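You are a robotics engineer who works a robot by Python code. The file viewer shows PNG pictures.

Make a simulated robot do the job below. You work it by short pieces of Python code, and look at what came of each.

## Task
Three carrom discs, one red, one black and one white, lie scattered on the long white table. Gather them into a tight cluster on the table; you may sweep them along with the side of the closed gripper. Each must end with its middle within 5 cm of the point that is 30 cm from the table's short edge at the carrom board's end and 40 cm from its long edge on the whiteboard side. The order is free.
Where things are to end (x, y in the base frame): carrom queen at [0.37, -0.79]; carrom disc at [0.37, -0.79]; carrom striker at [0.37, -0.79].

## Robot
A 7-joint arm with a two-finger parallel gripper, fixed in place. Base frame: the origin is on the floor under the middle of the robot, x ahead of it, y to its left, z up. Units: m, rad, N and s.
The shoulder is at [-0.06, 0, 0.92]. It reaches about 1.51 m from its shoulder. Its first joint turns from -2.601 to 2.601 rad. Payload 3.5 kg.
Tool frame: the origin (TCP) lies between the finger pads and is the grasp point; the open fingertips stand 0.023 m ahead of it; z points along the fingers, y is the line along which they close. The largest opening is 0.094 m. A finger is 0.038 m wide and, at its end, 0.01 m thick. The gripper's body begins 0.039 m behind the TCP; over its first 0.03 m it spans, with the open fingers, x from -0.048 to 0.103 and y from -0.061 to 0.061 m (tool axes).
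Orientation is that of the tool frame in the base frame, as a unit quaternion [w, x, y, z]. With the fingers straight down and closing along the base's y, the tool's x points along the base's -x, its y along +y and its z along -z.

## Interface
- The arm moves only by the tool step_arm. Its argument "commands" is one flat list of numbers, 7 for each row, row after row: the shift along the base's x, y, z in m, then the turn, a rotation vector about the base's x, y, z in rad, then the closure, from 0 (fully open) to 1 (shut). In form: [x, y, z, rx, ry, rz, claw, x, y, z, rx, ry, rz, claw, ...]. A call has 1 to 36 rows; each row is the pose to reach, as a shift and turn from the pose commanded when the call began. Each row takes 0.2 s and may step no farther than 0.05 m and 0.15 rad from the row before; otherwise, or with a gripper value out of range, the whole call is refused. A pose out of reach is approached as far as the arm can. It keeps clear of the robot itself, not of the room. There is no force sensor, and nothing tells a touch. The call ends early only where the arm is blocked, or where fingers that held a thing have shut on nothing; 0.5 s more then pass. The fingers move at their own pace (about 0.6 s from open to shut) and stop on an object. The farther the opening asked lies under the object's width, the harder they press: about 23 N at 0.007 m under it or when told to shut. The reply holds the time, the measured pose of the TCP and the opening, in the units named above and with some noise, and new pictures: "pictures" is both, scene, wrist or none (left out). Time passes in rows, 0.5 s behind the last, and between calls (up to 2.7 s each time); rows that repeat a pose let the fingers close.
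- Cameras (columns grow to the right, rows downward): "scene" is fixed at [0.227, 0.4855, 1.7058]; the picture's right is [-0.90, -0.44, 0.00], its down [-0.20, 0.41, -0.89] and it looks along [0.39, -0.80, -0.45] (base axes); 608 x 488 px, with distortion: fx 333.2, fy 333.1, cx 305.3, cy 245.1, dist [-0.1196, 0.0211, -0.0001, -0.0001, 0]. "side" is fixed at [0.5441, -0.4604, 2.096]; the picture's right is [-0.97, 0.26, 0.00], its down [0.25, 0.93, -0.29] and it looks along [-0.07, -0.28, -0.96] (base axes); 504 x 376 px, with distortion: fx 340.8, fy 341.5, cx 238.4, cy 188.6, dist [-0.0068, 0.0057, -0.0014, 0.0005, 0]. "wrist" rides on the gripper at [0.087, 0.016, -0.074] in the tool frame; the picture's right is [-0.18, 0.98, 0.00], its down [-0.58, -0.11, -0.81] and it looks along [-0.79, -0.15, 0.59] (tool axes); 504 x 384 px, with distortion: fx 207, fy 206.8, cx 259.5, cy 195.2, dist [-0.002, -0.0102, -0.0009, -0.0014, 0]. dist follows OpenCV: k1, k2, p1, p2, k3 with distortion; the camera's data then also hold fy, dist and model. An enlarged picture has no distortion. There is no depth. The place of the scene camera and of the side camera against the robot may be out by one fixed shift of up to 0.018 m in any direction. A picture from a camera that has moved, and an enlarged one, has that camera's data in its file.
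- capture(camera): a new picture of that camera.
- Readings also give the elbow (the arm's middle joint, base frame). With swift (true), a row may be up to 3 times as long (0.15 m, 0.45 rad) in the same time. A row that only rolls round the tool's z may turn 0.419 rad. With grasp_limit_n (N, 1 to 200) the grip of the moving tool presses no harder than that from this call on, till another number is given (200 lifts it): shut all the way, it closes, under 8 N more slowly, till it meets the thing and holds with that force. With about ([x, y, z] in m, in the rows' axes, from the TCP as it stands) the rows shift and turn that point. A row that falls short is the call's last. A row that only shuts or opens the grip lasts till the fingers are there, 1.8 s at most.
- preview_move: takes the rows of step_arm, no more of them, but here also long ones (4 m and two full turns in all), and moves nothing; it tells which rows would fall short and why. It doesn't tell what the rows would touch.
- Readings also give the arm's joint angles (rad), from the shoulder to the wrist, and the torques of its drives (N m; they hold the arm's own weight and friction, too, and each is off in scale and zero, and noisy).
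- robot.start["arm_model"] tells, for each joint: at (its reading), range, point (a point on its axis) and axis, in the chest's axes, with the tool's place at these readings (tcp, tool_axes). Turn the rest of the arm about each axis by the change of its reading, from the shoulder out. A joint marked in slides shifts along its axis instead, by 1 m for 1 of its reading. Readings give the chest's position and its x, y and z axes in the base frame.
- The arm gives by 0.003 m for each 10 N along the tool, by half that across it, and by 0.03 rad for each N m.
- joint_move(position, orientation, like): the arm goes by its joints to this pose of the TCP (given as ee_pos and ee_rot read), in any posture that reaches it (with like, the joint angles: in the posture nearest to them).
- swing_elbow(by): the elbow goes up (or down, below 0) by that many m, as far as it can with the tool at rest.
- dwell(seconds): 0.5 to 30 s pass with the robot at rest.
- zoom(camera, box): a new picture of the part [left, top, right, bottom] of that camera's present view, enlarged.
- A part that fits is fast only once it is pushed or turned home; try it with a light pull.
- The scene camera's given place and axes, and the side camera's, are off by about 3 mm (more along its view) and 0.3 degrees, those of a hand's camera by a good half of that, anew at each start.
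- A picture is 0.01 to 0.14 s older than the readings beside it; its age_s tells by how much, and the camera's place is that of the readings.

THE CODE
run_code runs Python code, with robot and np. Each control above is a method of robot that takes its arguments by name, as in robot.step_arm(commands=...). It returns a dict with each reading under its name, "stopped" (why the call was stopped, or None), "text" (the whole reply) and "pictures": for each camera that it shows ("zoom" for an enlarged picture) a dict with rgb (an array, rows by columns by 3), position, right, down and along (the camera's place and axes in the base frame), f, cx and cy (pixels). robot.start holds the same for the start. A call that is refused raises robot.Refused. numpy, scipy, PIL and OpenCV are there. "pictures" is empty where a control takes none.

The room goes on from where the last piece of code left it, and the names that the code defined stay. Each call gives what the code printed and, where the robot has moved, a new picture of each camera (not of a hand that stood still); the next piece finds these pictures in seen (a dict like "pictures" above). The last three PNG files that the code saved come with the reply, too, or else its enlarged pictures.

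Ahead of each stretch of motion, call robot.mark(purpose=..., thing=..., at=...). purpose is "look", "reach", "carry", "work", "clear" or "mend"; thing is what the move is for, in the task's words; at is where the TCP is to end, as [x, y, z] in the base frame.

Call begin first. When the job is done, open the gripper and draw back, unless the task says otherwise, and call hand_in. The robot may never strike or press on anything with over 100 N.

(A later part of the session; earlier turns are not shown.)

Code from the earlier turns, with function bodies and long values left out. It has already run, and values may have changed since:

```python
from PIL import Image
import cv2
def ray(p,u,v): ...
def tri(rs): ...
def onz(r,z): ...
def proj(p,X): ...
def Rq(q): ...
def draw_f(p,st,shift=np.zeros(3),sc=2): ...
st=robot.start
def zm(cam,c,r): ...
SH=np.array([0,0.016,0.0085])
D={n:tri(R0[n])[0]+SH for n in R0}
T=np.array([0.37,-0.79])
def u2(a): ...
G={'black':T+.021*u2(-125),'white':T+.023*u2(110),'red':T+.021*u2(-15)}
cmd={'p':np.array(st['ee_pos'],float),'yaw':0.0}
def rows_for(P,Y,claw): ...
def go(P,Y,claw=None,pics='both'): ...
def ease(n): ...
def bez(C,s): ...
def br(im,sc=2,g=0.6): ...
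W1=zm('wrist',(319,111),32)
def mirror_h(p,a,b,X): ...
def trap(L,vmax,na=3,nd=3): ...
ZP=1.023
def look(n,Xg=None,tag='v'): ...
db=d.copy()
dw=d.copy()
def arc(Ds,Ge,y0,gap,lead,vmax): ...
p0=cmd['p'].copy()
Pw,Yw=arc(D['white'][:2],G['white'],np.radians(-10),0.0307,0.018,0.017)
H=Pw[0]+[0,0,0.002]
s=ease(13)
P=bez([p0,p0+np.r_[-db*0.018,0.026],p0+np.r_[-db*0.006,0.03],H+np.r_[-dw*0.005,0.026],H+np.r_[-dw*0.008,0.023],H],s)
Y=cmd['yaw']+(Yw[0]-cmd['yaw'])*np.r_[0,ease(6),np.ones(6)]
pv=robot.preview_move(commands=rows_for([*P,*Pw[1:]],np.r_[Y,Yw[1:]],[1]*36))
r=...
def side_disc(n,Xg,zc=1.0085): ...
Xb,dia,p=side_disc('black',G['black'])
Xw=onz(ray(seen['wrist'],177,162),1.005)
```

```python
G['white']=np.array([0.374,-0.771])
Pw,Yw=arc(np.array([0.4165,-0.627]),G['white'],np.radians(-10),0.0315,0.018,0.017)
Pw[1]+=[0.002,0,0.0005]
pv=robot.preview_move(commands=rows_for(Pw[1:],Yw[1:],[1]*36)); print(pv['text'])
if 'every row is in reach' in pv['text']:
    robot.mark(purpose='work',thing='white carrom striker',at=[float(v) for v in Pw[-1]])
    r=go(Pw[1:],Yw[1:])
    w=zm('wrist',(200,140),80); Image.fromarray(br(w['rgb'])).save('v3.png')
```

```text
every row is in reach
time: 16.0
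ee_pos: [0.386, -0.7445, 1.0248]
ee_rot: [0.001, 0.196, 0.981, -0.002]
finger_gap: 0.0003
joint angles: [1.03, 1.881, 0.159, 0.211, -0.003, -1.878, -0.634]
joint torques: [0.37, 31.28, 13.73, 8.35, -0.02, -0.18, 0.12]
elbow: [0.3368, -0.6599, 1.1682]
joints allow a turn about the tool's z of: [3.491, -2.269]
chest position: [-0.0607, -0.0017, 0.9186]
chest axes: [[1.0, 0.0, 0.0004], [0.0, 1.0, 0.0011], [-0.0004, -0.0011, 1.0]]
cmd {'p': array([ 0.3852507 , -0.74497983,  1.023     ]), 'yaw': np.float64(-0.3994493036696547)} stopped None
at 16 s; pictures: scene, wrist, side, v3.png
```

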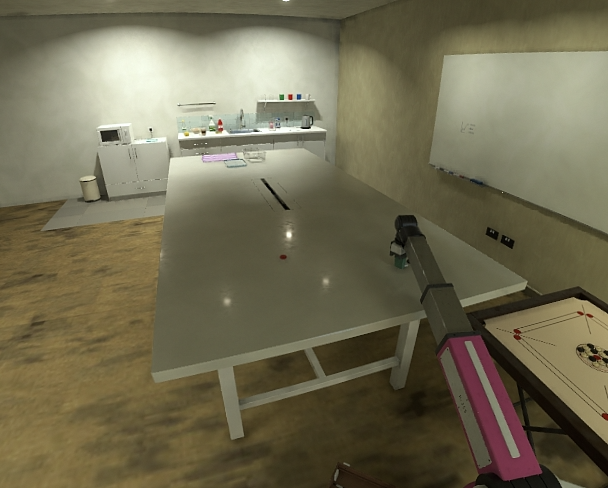

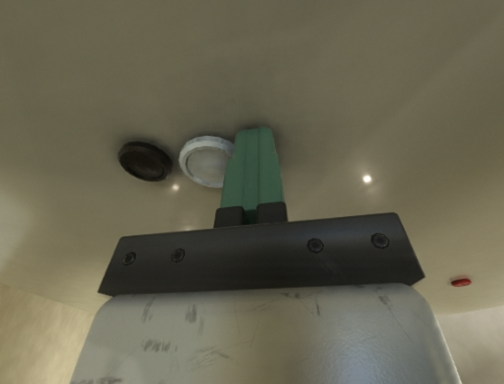

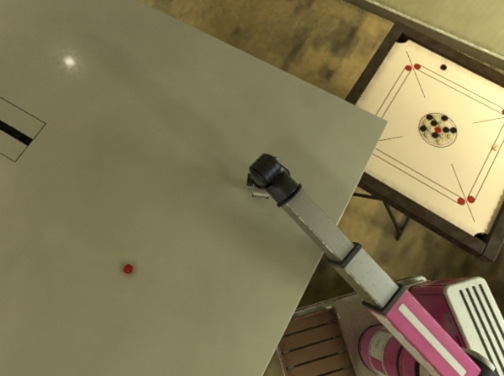

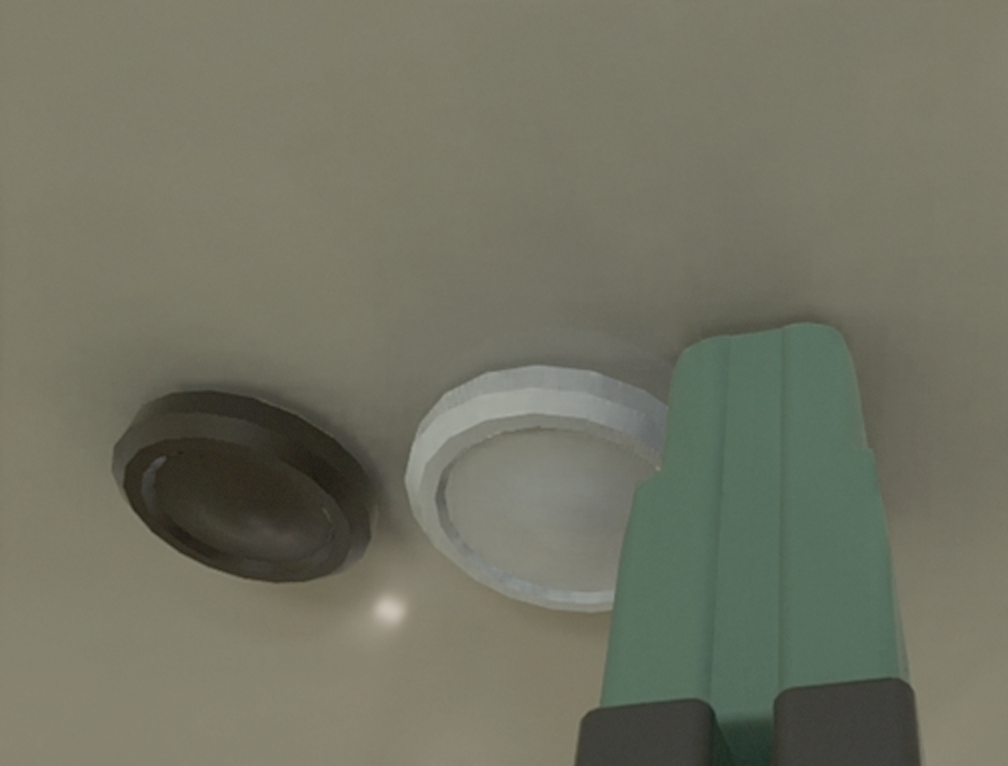

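```python
Xb=onz(ray(w,246/2,487/2),1.005); Xw=onz(ray(w,563/2,490/2),1.005); print(Xb,Xw,np.linalg.norm(Xb-Xw))
G['red']=np.array([0.385,-0.810])
Dr=D['red'][:2]+[-0.004,-0.002]
dr=G['red']-Dr; dr/=np.linalg.norm(dr); yaw=np.arctan2(-dr[1],-dr[0])-np.pi/2
OFF=np.array([0.001,0.002])
H=np.r_[Dr-dr*0.048-OFF,ZP+0.005]; p0=cmd['p'].copy()
bk=np.array([-np.sin(cmd['yaw']),np.cos(cmd['yaw'])])
s=trap(0.57,0.044,4,5); n=len(s)
P=bez([p0,p0+np.r_[bk*0.025,0.015],p0+[0.08,0.04,0.03],H+np.r_[dr*0.05,0.045],H+np.r_[-dr*0.008,0.035],H],s)
Y=cmd['yaw']+(yaw-cmd['yaw'])*np.r_[np.zeros(6),ease(n-8),1,1]
print(np.round(np.c_[P,np.degrees(Y)],3))
pv=robot.preview_move(commands=rows_for(P,Y,[1]*36)); print(pv['text'])
```

```text
[ 0.34955804 -0.80590717  1.005     ] [ 0.37288604 -0.77122963  1.005     ] 0.04179386767746127
[[  0.39   -0.739   1.027 -22.887]
 [  0.403  -0.731   1.032 -22.887]
 [  0.426  -0.721   1.037 -22.887]
 [  0.457  -0.711   1.041 -22.887]
 [  0.496  -0.698   1.046 -22.887]
 [  0.536  -0.687   1.049 -22.887]
 [  0.576  -0.675   1.052 -23.934]
 [  0.615  -0.663   1.055 -26.972]
 [  0.655  -0.652   1.057 -31.705]
 [  0.695  -0.64    1.058 -37.668]
 [  0.735  -0.629   1.059 -44.279]
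 [  0.775  -0.617   1.059 -50.889]
 [  0.815  -0.605   1.058 -56.853]
 [  0.848  -0.595   1.056 -61.585]
 [  0.874  -0.587   1.052 -64.624]
 [  0.893  -0.581   1.045 -65.671]
 [  0.901  -0.578   1.035 -65.671]
 [  0.9    -0.578   1.028 -65.671]]
would fall short: row 4, 5, 6, 7, 8, 9, 10, 11, 12, 13, 14, 15, 16, 17, 18 (row 4: the arm would meet the robot's body; short by 0.028 m and 0.0 rad; another posture of the arm reaches the last pose)
at 16 s; pictures: scene, wrist, side
```

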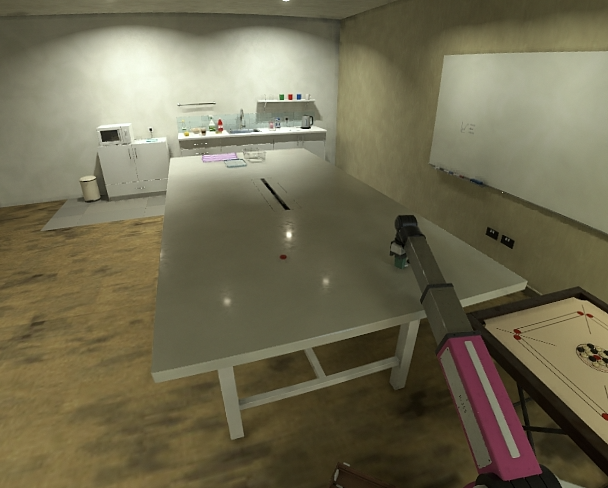

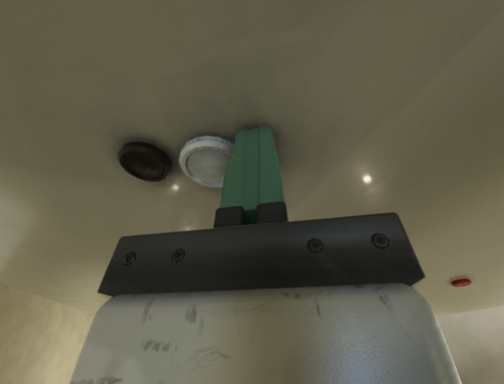

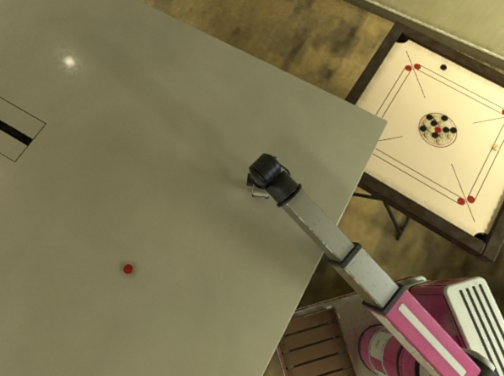

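```python
P=bez([p0,p0+np.r_[bk*0.02,0.008],p0+[0.09,0.0,0.002],H+np.r_[dr*0.08+[0,-0.03],0.025],H+np.r_[-dr*0.008,0.045],H],s)
Y=cmd['yaw']+(yaw-cmd['yaw'])*np.r_[np.zeros(4),ease(n-6),1,1]
print(np.round(np.c_[P,np.degrees(Y),np.degrees(np.arctan((P[:,2]-0.747)/np.hypot(P[:,0]+.06,P[:,1])))],3))
E=np.r_[G['red']-dr*0.026-OFF,ZP]
pv=robot.preview_move(commands=rows_for([*P,E],[*Y,yaw],[1]*36)); print(pv['text'])
pv2=robot.preview_move(commands=rows_for(P+[0,0,0.002],Y,[1]*36)); print(pv2['text'])
if 'every row is in reach' in pv['text'] and 'every row is in reach' in pv2['text']:
    robot.mark(purpose='reach',thing='red carrom queen',at=[float(v) for v in H])
    r=go(P,Y)
    a,b,w=look('red',D['red'],'v4')
```

```text
[[  0.391  -0.74    1.025 -22.887  17.787]
 [  0.407  -0.736   1.027 -22.887  17.797]
 [  0.432  -0.731   1.028 -22.887  17.715]
 [  0.464  -0.725   1.03  -22.887  17.577]
 [  0.504  -0.716   1.033 -23.616  17.397]
 [  0.545  -0.707   1.035 -25.753  17.216]
 [  0.585  -0.697   1.038 -29.152  17.035]
 [  0.624  -0.686   1.04  -33.583  16.852]
 [  0.664  -0.674   1.043 -38.742  16.667]
 [  0.703  -0.662   1.046 -44.279  16.478]
 [  0.742  -0.648   1.048 -49.815  16.28 ]
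 [  0.781  -0.634   1.05  -54.975  16.069]
 [  0.82   -0.619   1.052 -59.405  15.829]
 [  0.851  -0.605   1.052 -62.805  15.579]
 [  0.876  -0.593   1.05  -64.942  15.295]
 [  0.893  -0.584   1.045 -65.671  14.918]
 [  0.901  -0.579   1.035 -65.671  14.395]
 [  0.9    -0.578   1.028 -65.671  14.069]]
every row is in reach
every row is in reach
time: 20.0
ee_pos: [0.9012, -0.5767, 1.0297]
ee_rot: [-0.001, 0.54, 0.842, 0.0]
finger_gap: 0.0003
joint angles: [0.539, 1.819, 0.286, 0.33, -0.002, -1.82, 0.604]
joint torques: [0.73, 40.16, 9.89, 6.77, 0.13, -0.17, -0.04]
elbow: [0.8184, -0.5263, 1.1794]
joints allow a turn about the tool's z of: [2.269, -3.491]
chest position: [-0.0604, -0.0014, 0.9186]
chest axes: [[1.0, 0.0001, 0.0001], [-0.0001, 1.0, 0.0008], [-0.0001, -0.0008, 1.0]]
cmd {'p': array([ 0.90048059, -0.57848329,  1.028     ]), 'yaw': np.float64(-1.1461719487021962)} stopped None
at 20 s; pictures: scene, wrist, side, v4_scene.png, v4_side.png, v4_wrist.png
```

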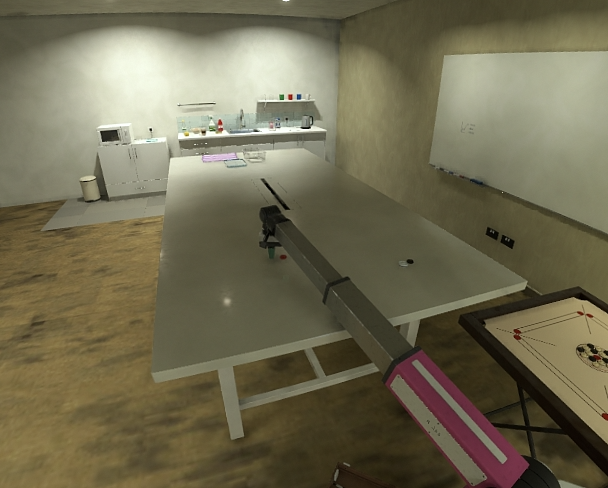

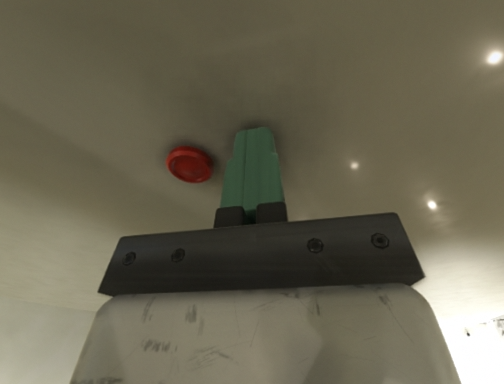

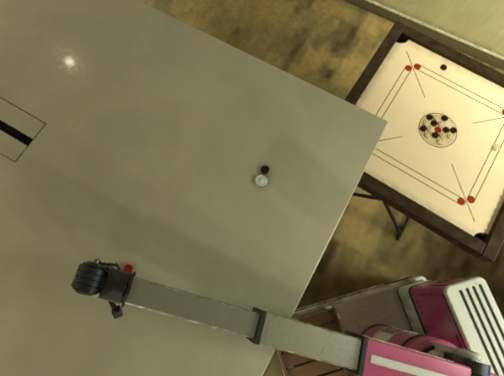

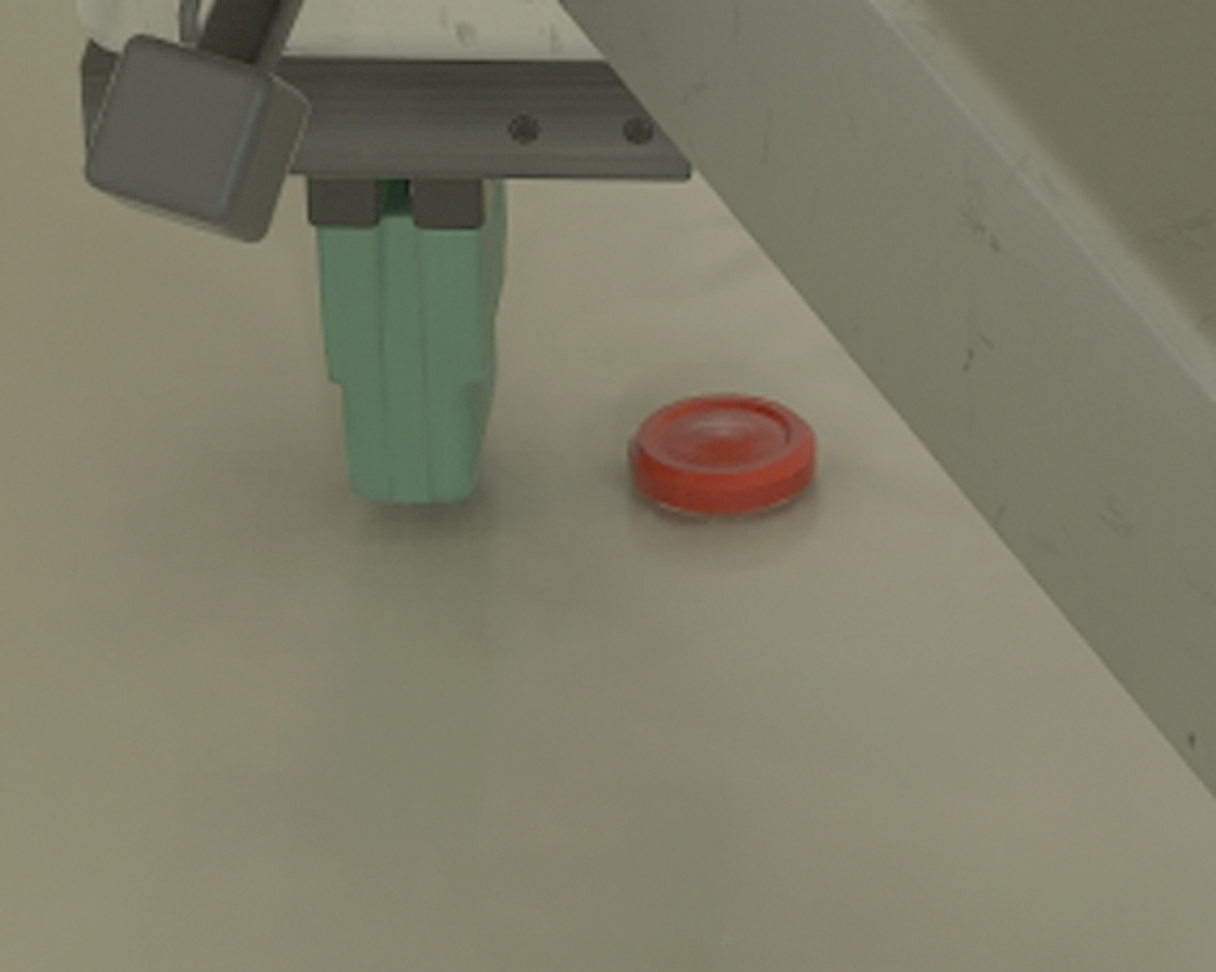

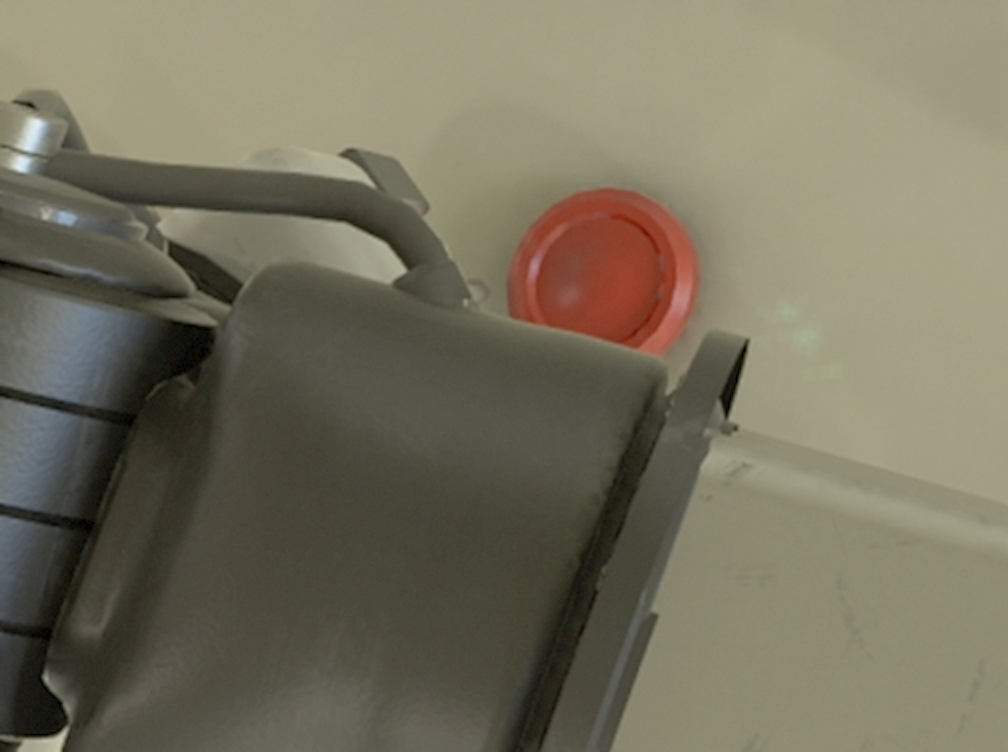

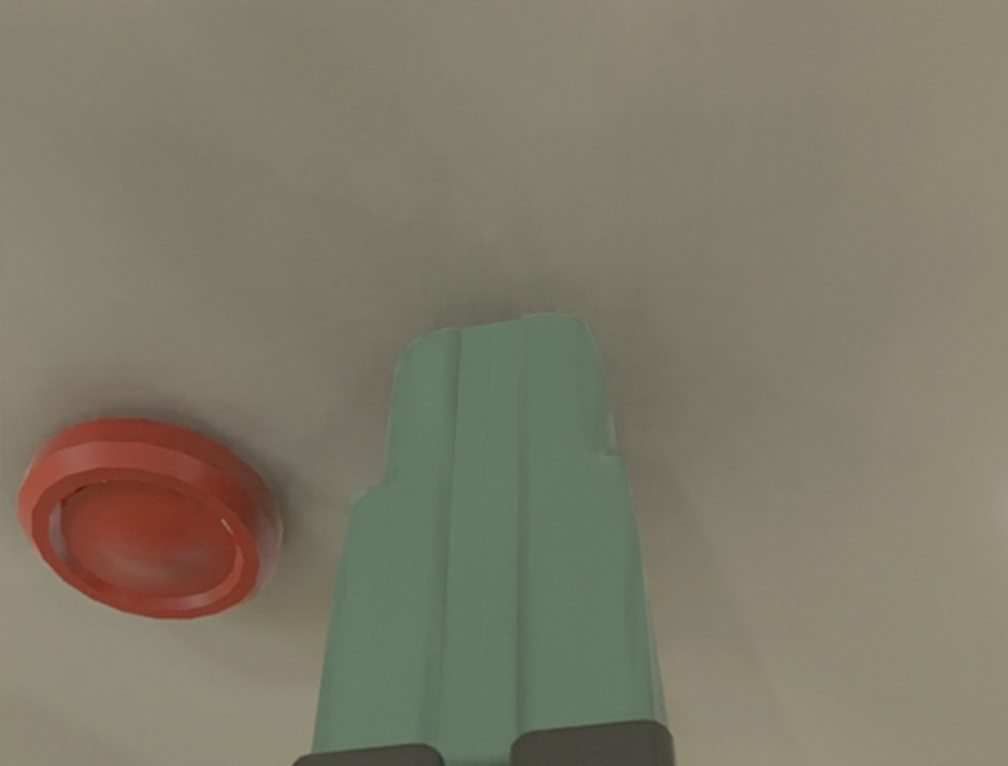

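```python
from scipy.optimize import least_squares
def fit_disc(p,n,X0):
    im=p['rgb'].astype(int); R_,G_,B_=im[...,0],im[...,1],im[...,2]; bg=np.median(im.reshape(-1,3),0)
    m={'black':G_<bg[1]*0.55,'red':R_>G_*1.5+5}[n].astype(np.uint8)
    cs_,_=cv2.findContours(m,cv2.RETR_EXTERNAL,cv2.CHAIN_APPROX_NONE); c=max(cs_,key=cv2.contourArea)[:,0,:]
    an=np.linspace(0,2*np.pi,40,endpoint=False); U=np.c_[np.cos(an),np.sin(an)]
    h=(c@U.T).max(0)+.5
    M=np.vstack([np.c_[U*rr,np.full(40,z)] for rr,z in((.0158,-.002),(.0158,.002),(.0138,.004),(.0138,-.004))])
    f=lambda X:(np.array([proj(p,X+q) for q in M])@U.T).max(0)-h
    o=least_squares(f,X0,x_scale=1e-3,loss='soft_l1'); return o.x,np.abs(o.fun).mean()
print('ref black',fit_disc(W1,'black',np.array([.227,-1.036,1.005])))
Xr,e=fit_disc(w,'red',np.r_[Dr,1.005]); print(Xr,e,Rq(r['ee_rot']).T@(Xr-r['ee_pos']), w['position'])
print(tri([ray(a,722/2,455/2),ray(b,603/2,282/2)])[0]+SH)
Xb,dia,p=side_disc('black',G['black']); print('black',Xb,dia)
Xw,dia,p=side_disc('white',G['white']); print('white',Xw,dia)
Image.fromarray(br(p['rgb'],1)).save('cl.png')
```

```text
ref black (array([ 0.22893938, -1.037036  ,  1.00291294]), np.float64(1.0327589630816625))
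[ 0.85887299 -0.60299399  1.00449738] 0.9404297267265598 [-0.00628386 -0.04940954  0.02524543] [ 0.8808 -0.491   1.1059]
[ 0.86166034 -0.59413369  1.01340914]
black [ 0.3575484 -0.8011702  1.0085   ] 0.03508688917936897
white [ 0.37755182 -0.76812812  1.0085    ] 0.0383276746661559
at 20 s; pictures: cl.png
```

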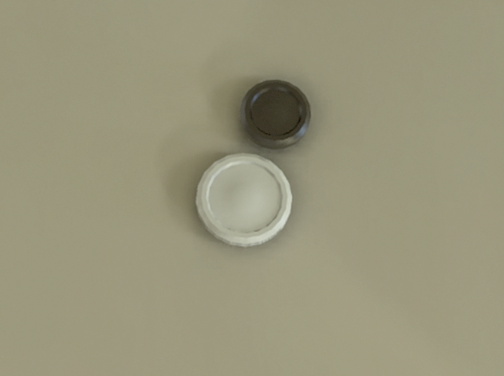

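```python
Dr=np.array([0.858,-0.601]); G['red']=np.array([0.386,-0.808])
dr=G['red']-Dr; Lr=np.linalg.norm(dr); dr/=Lr; yaw=np.arctan2(-dr[1],-dr[0])-np.pi/2
al=[-0.019,-0.014,-0.007,0.001]; zs=[1.0255,1.0235,ZP,ZP]
al+=list(0.001+0.32*trap(0.32,0.021,1,3)); zs+=[ZP]*(len(al)-4)
P=np.array([np.r_[Dr+dr*(a_-0.026)-OFF,z] for a_,z in zip(al,zs)]); P[0,:2]+=[-0.0008,0.0018]
E=np.r_[G['red']-dr*0.026,1.025]
robot.mark(purpose='work',thing='red carrom queen',at=[float(v) for v in E])
r=go(P,[yaw]*len(P))
w=zm('wrist',(225,155),50); Image.fromarray(br(w['rgb'])).save('v5.png')
```

```text
time: 24.7
ee_pos: [0.5884, -0.7184, 1.0255]
ee_rot: [0.0, 0.546, 0.838, 0.0]
finger_gap: 0.0003
joint angles: [0.836, 1.852, 0.213, 0.253, 0.0, -1.852, 0.319]
joint torques: [0.27, 35.04, 13.13, 8.25, 0.0, -0.17, 0.06]
elbow: [0.5244, -0.644, 1.1698]
joints allow a turn about the tool's z of: [2.618, -3.316]
chest position: [-0.0606, -0.0016, 0.9186]
chest axes: [[1.0, 0.0, 0.0003], [0.0, 1.0, 0.001], [-0.0003, -0.001, 1.0]]
cmd {'p': array([ 0.58683878, -0.72148172,  1.023     ]), 'yaw': np.float64(-1.1574970952971122)} stopped None
at 25 s; pictures: scene, wrist, side, v5.png
```

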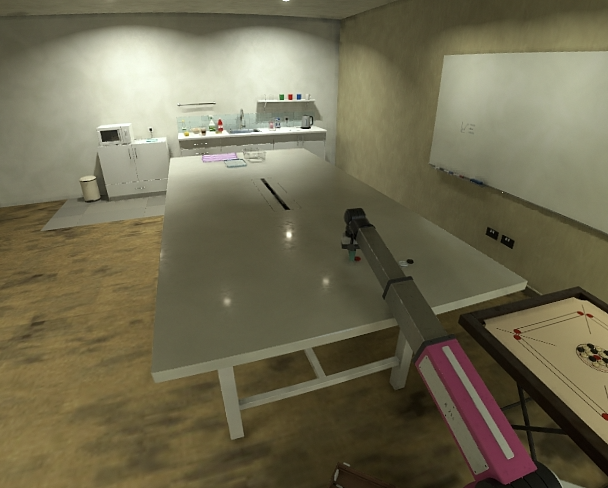

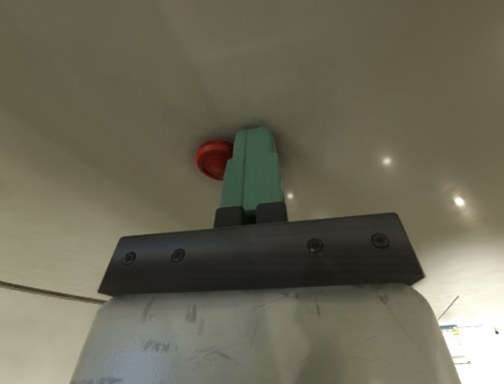

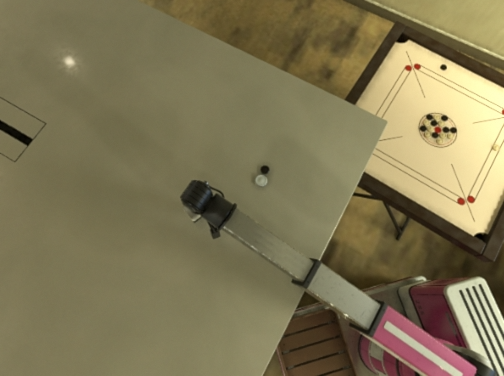

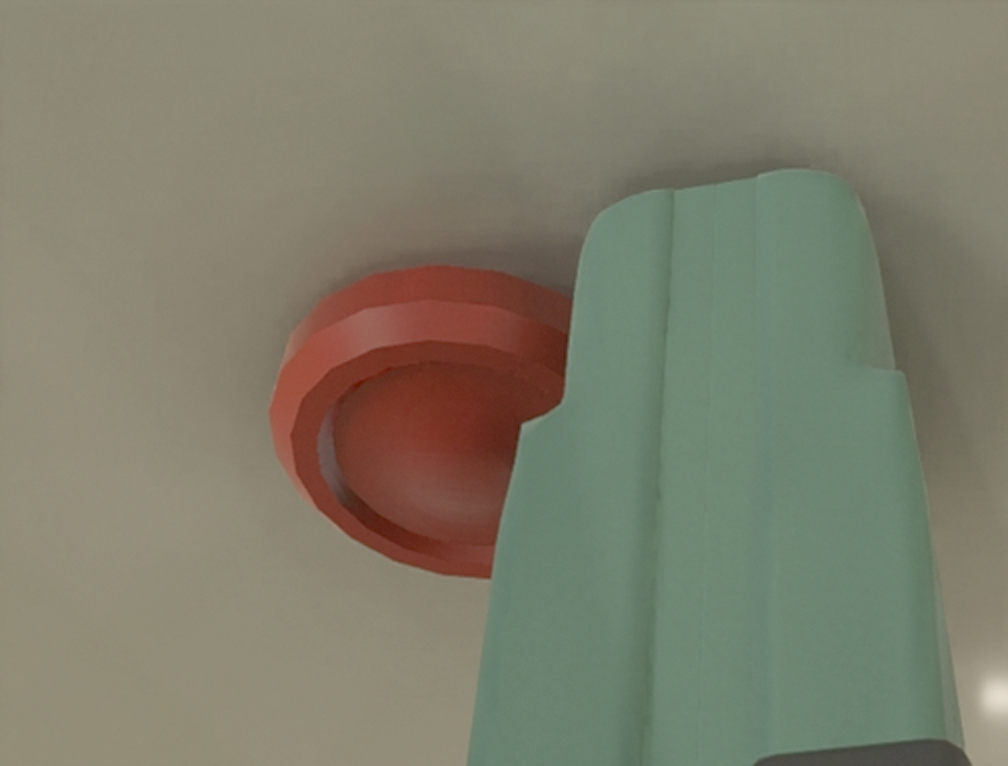

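```python
Xr=onz(ray(w,468/2,422/2),1.0045); print(Xr,Rq(r['ee_rot']).T@(Xr-r['ee_pos']))
L=(G['red']-Xr[:2])@dr; print(L,Xr[:2]+dr*L)
p0=cmd['p'].copy()
P=[p0+np.r_[dr*L*s_,0] for s_ in trap(L,0.02,2,4)]
pv=robot.preview_move(commands=rows_for(P,[yaw]*len(P),[1]*36)); print(pv['text'])
if 'every row is in reach' in pv['text']:
    r=go(P,[yaw]*len(P))
    w=zm('wrist',(190,130),90); Image.fromarray(br(w['rgb'])).save('v6.png')
```

```text
[ 0.56434342 -0.72751887  1.0045    ] [ 0.0013768  -0.02569002  0.021     ]
0.1956509125147236 [ 0.38516618 -0.80609872]
every row is in reach
time: 28.4
ee_pos: [0.4097, -0.798, 1.0256]
ee_rot: [0.0, 0.545, 0.838, 0.0]
finger_gap: 0.0003
joint angles: [1.038, 1.864, 0.194, 0.232, -0.002, -1.864, 0.117]
joint torques: [0.43, 32.48, 13.82, 8.14, -0.01, -0.21, 0.13]
elbow: [0.3608, -0.7141, 1.1717]
joints allow a turn about the tool's z of: [2.793, -3.142]
chest position: [-0.0607, -0.0017, 0.9186]
chest axes: [[1.0, 0.0, 0.0004], [0.0, 1.0, 0.0011], [-0.0004, -0.0011, 1.0]]
cmd {'p': array([ 0.40766154, -0.80006157,  1.023     ]), 'yaw': np.float64(-1.1574970952971122)} stopped None
at 28 s; pictures: scene, wrist, side, v6.png
```

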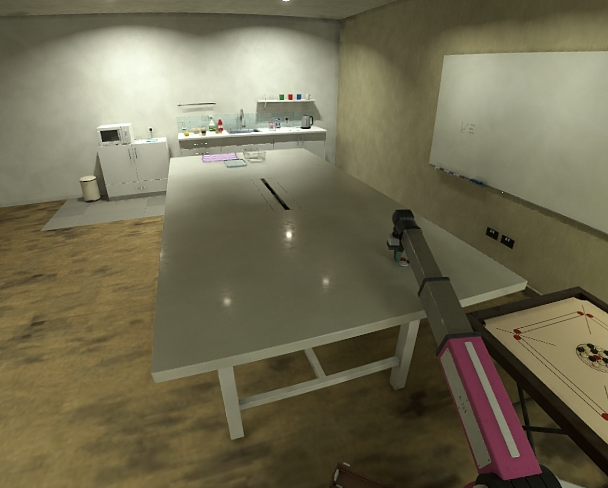

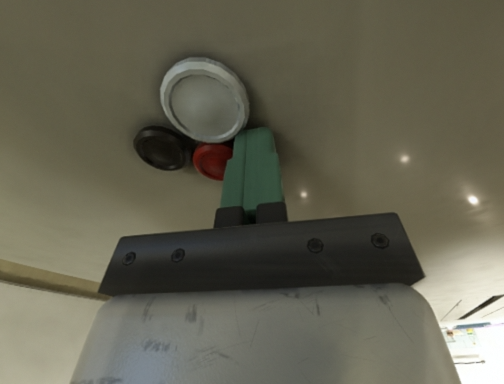

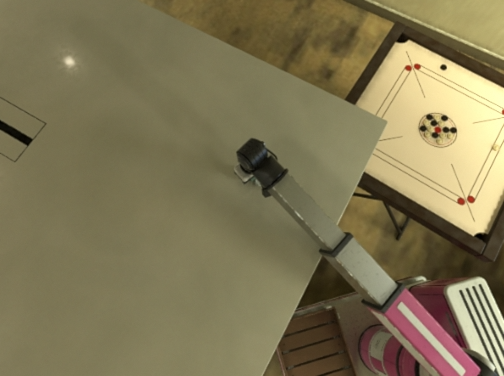

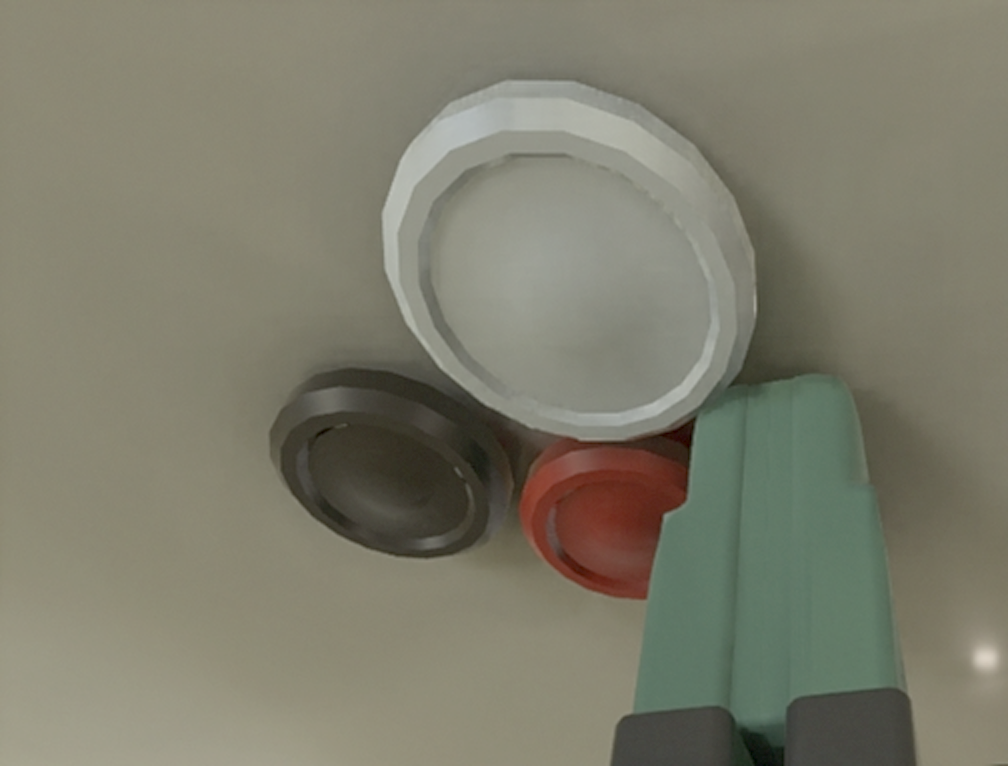

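```python
for nme,uv in(('white',(570,268)),('black',(392,464)),('red',(635,515))):
    X=onz(ray(w,uv[0]/2,uv[1]/2),1.0045); print(nme,X,np.linalg.norm(X[:2]-T))
p0=cmd['p'].copy(); Hc=np.array([0.59,-0.76,1.15]); s=ease(11)
P=bez([p0,p0+np.r_[-dr*0.06,0.004],np.array([0.57,-0.765,1.04]),Hc],s)
Y=cmd['yaw']+(np.radians(-82)-cmd['yaw'])*np.r_[0,0,ease(6),1,1,1]
C=[1,1,1,1,0.7,0.35,0,0,0,0,0]
print(np.round(P,3))
pv=robot.preview_move(commands=rows_for(P,Y,C)); print(pv['text'])
if 'every row is in reach' in pv['text']:
    robot.mark(purpose='clear',thing='carrom discs',at=[float(v) for v in Hc])
    r=go(P,Y,C)
    Tt=(C0:=np.array([0.36892656,-0.81113808]))+SH[:2]
    for nme in('black','white','red'):
        X,dia,p=side_disc(nme,T); print(nme,X,dia,'to stated',np.linalg.norm(X[:2]-T),'to edge-measured',np.linalg.norm(X[:2]-Tt))
    Image.fromarray(br(p['rgb'],2)).save('final.png')
```

```text
white [ 0.37638534 -0.77030801  1.0045    ] 0.020701380637900568
black [ 0.35228459 -0.80596054  1.0045    ] 0.023844803410622704
red [ 0.38678893 -0.80815664  1.0045    ] 0.024729164867043102
[[ 0.412 -0.798  1.023]
 [ 0.426 -0.793  1.025]
 [ 0.448 -0.787  1.027]
 [ 0.476 -0.78   1.034]
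 [ 0.507 -0.774  1.044]
 [ 0.537 -0.769  1.062]
 [ 0.561 -0.765  1.085]
 [ 0.577 -0.762  1.11 ]
 [ 0.585 -0.761  1.131]
 [ 0.589 -0.76   1.145]
 [ 0.59  -0.76   1.15 ]]
every row is in reach
time: 30.9
ee_pos: [0.5909, -0.7574, 1.1511]
ee_rot: [-0.001, 0.656, 0.755, 0.0]
finger_gap: 0.0936
joint angles: [0.859, 1.955, 0.251, 0.286, -0.002, -1.957, 0.569]
joint torques: [-0.32, 34.44, 17.14, 11.81, -0.07, -0.04, 0.06]
elbow: [0.5328, -0.6871, 1.2842]
joints allow a turn about the tool's z of: [2.443, -0.175]
chest position: [-0.0606, -0.0017, 0.9186]
chest axes: [[1.0, 0.0001, 0.0003], [-0.0001, 1.0, 0.001], [-0.0003, -0.001, 1.0]]
cmd {'p': array([ 0.59, -0.76,  1.15]), 'yaw': np.float64(-1.4311699866353502)} stopped None
black [ 0.37725642 -0.79372609  1.0085    ] 0.061043626419540836 to stated 0.008157165669206958 to edge-measured 0.008448681949226348
white [ 0.3775148  -0.76809051  1.0085    ] 0.03824744254636855 to stated 0.0231624225377625 to edge-measured 0.028378314287492545
red [ 0.38730275 -0.80447933  1.0085    ] 0.030912931002135356 to stated 0.022561828981270075 to edge-measured 0.020614151504278182
at 31 s; pictures: scene, wrist, side, final.png
```

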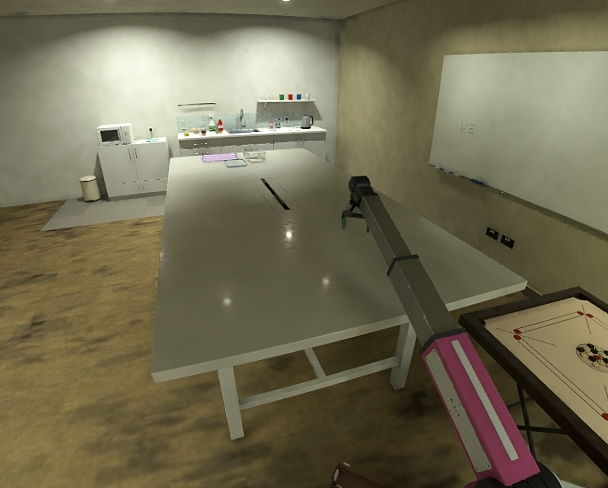

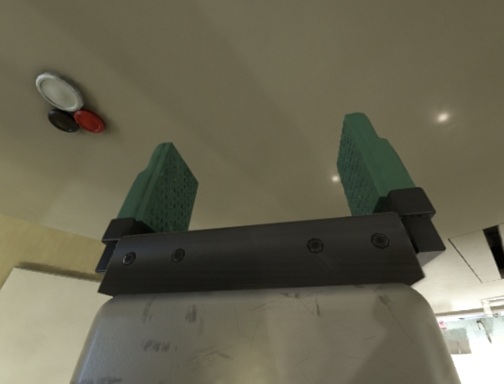

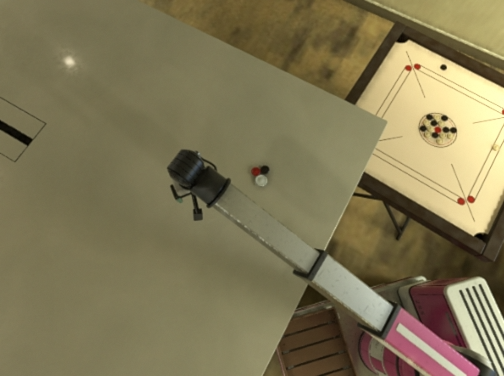

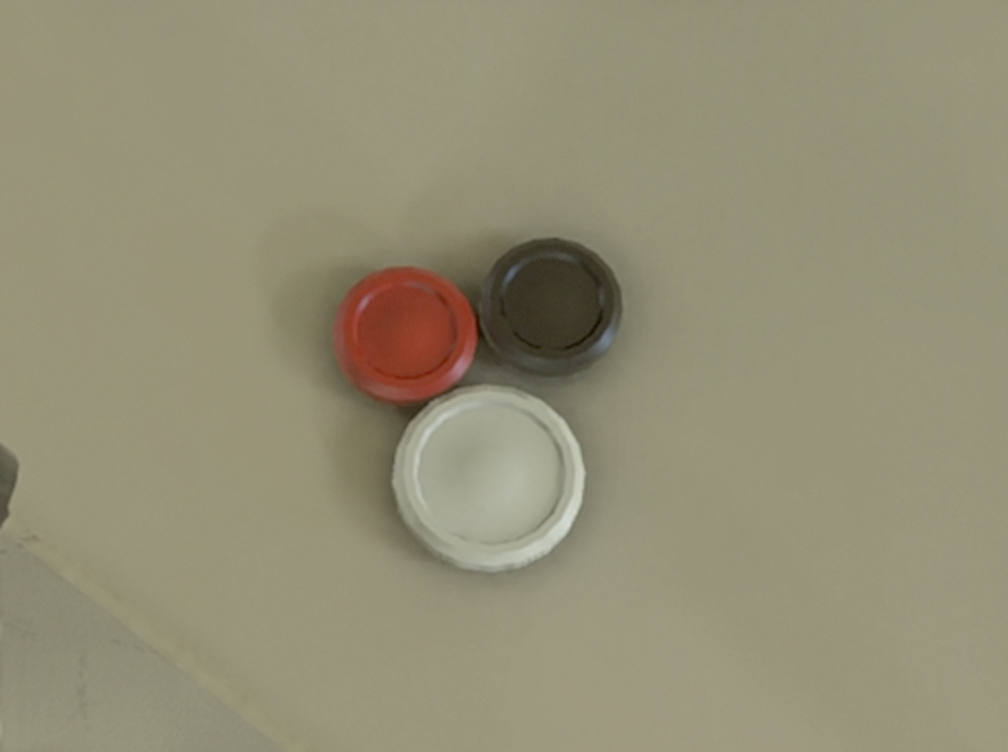

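```python
for nme,uv in(('white',(489,478)),('black',(551,307)),('red',(406,336))):
    X=onz(ray(p,uv[0]/2,uv[1]/2),1.0)+SH; print(nme,X.round(4),round(np.linalg.norm(X[:2]-T),4),round(np.linalg.norm(X[:2]-Tt),4))
```

```text
white [ 0.3786 -0.7684  1.0085] 0.0233 0.0285
black [ 0.3548 -0.8024  1.0085] 0.0196 0.0159
red [ 0.387  -0.8041  1.0085] 0.0221 0.0202
at 31 s; pictures: none, as the robot has not moved
```

Request:
hand_in()

```text
Handed in.
```

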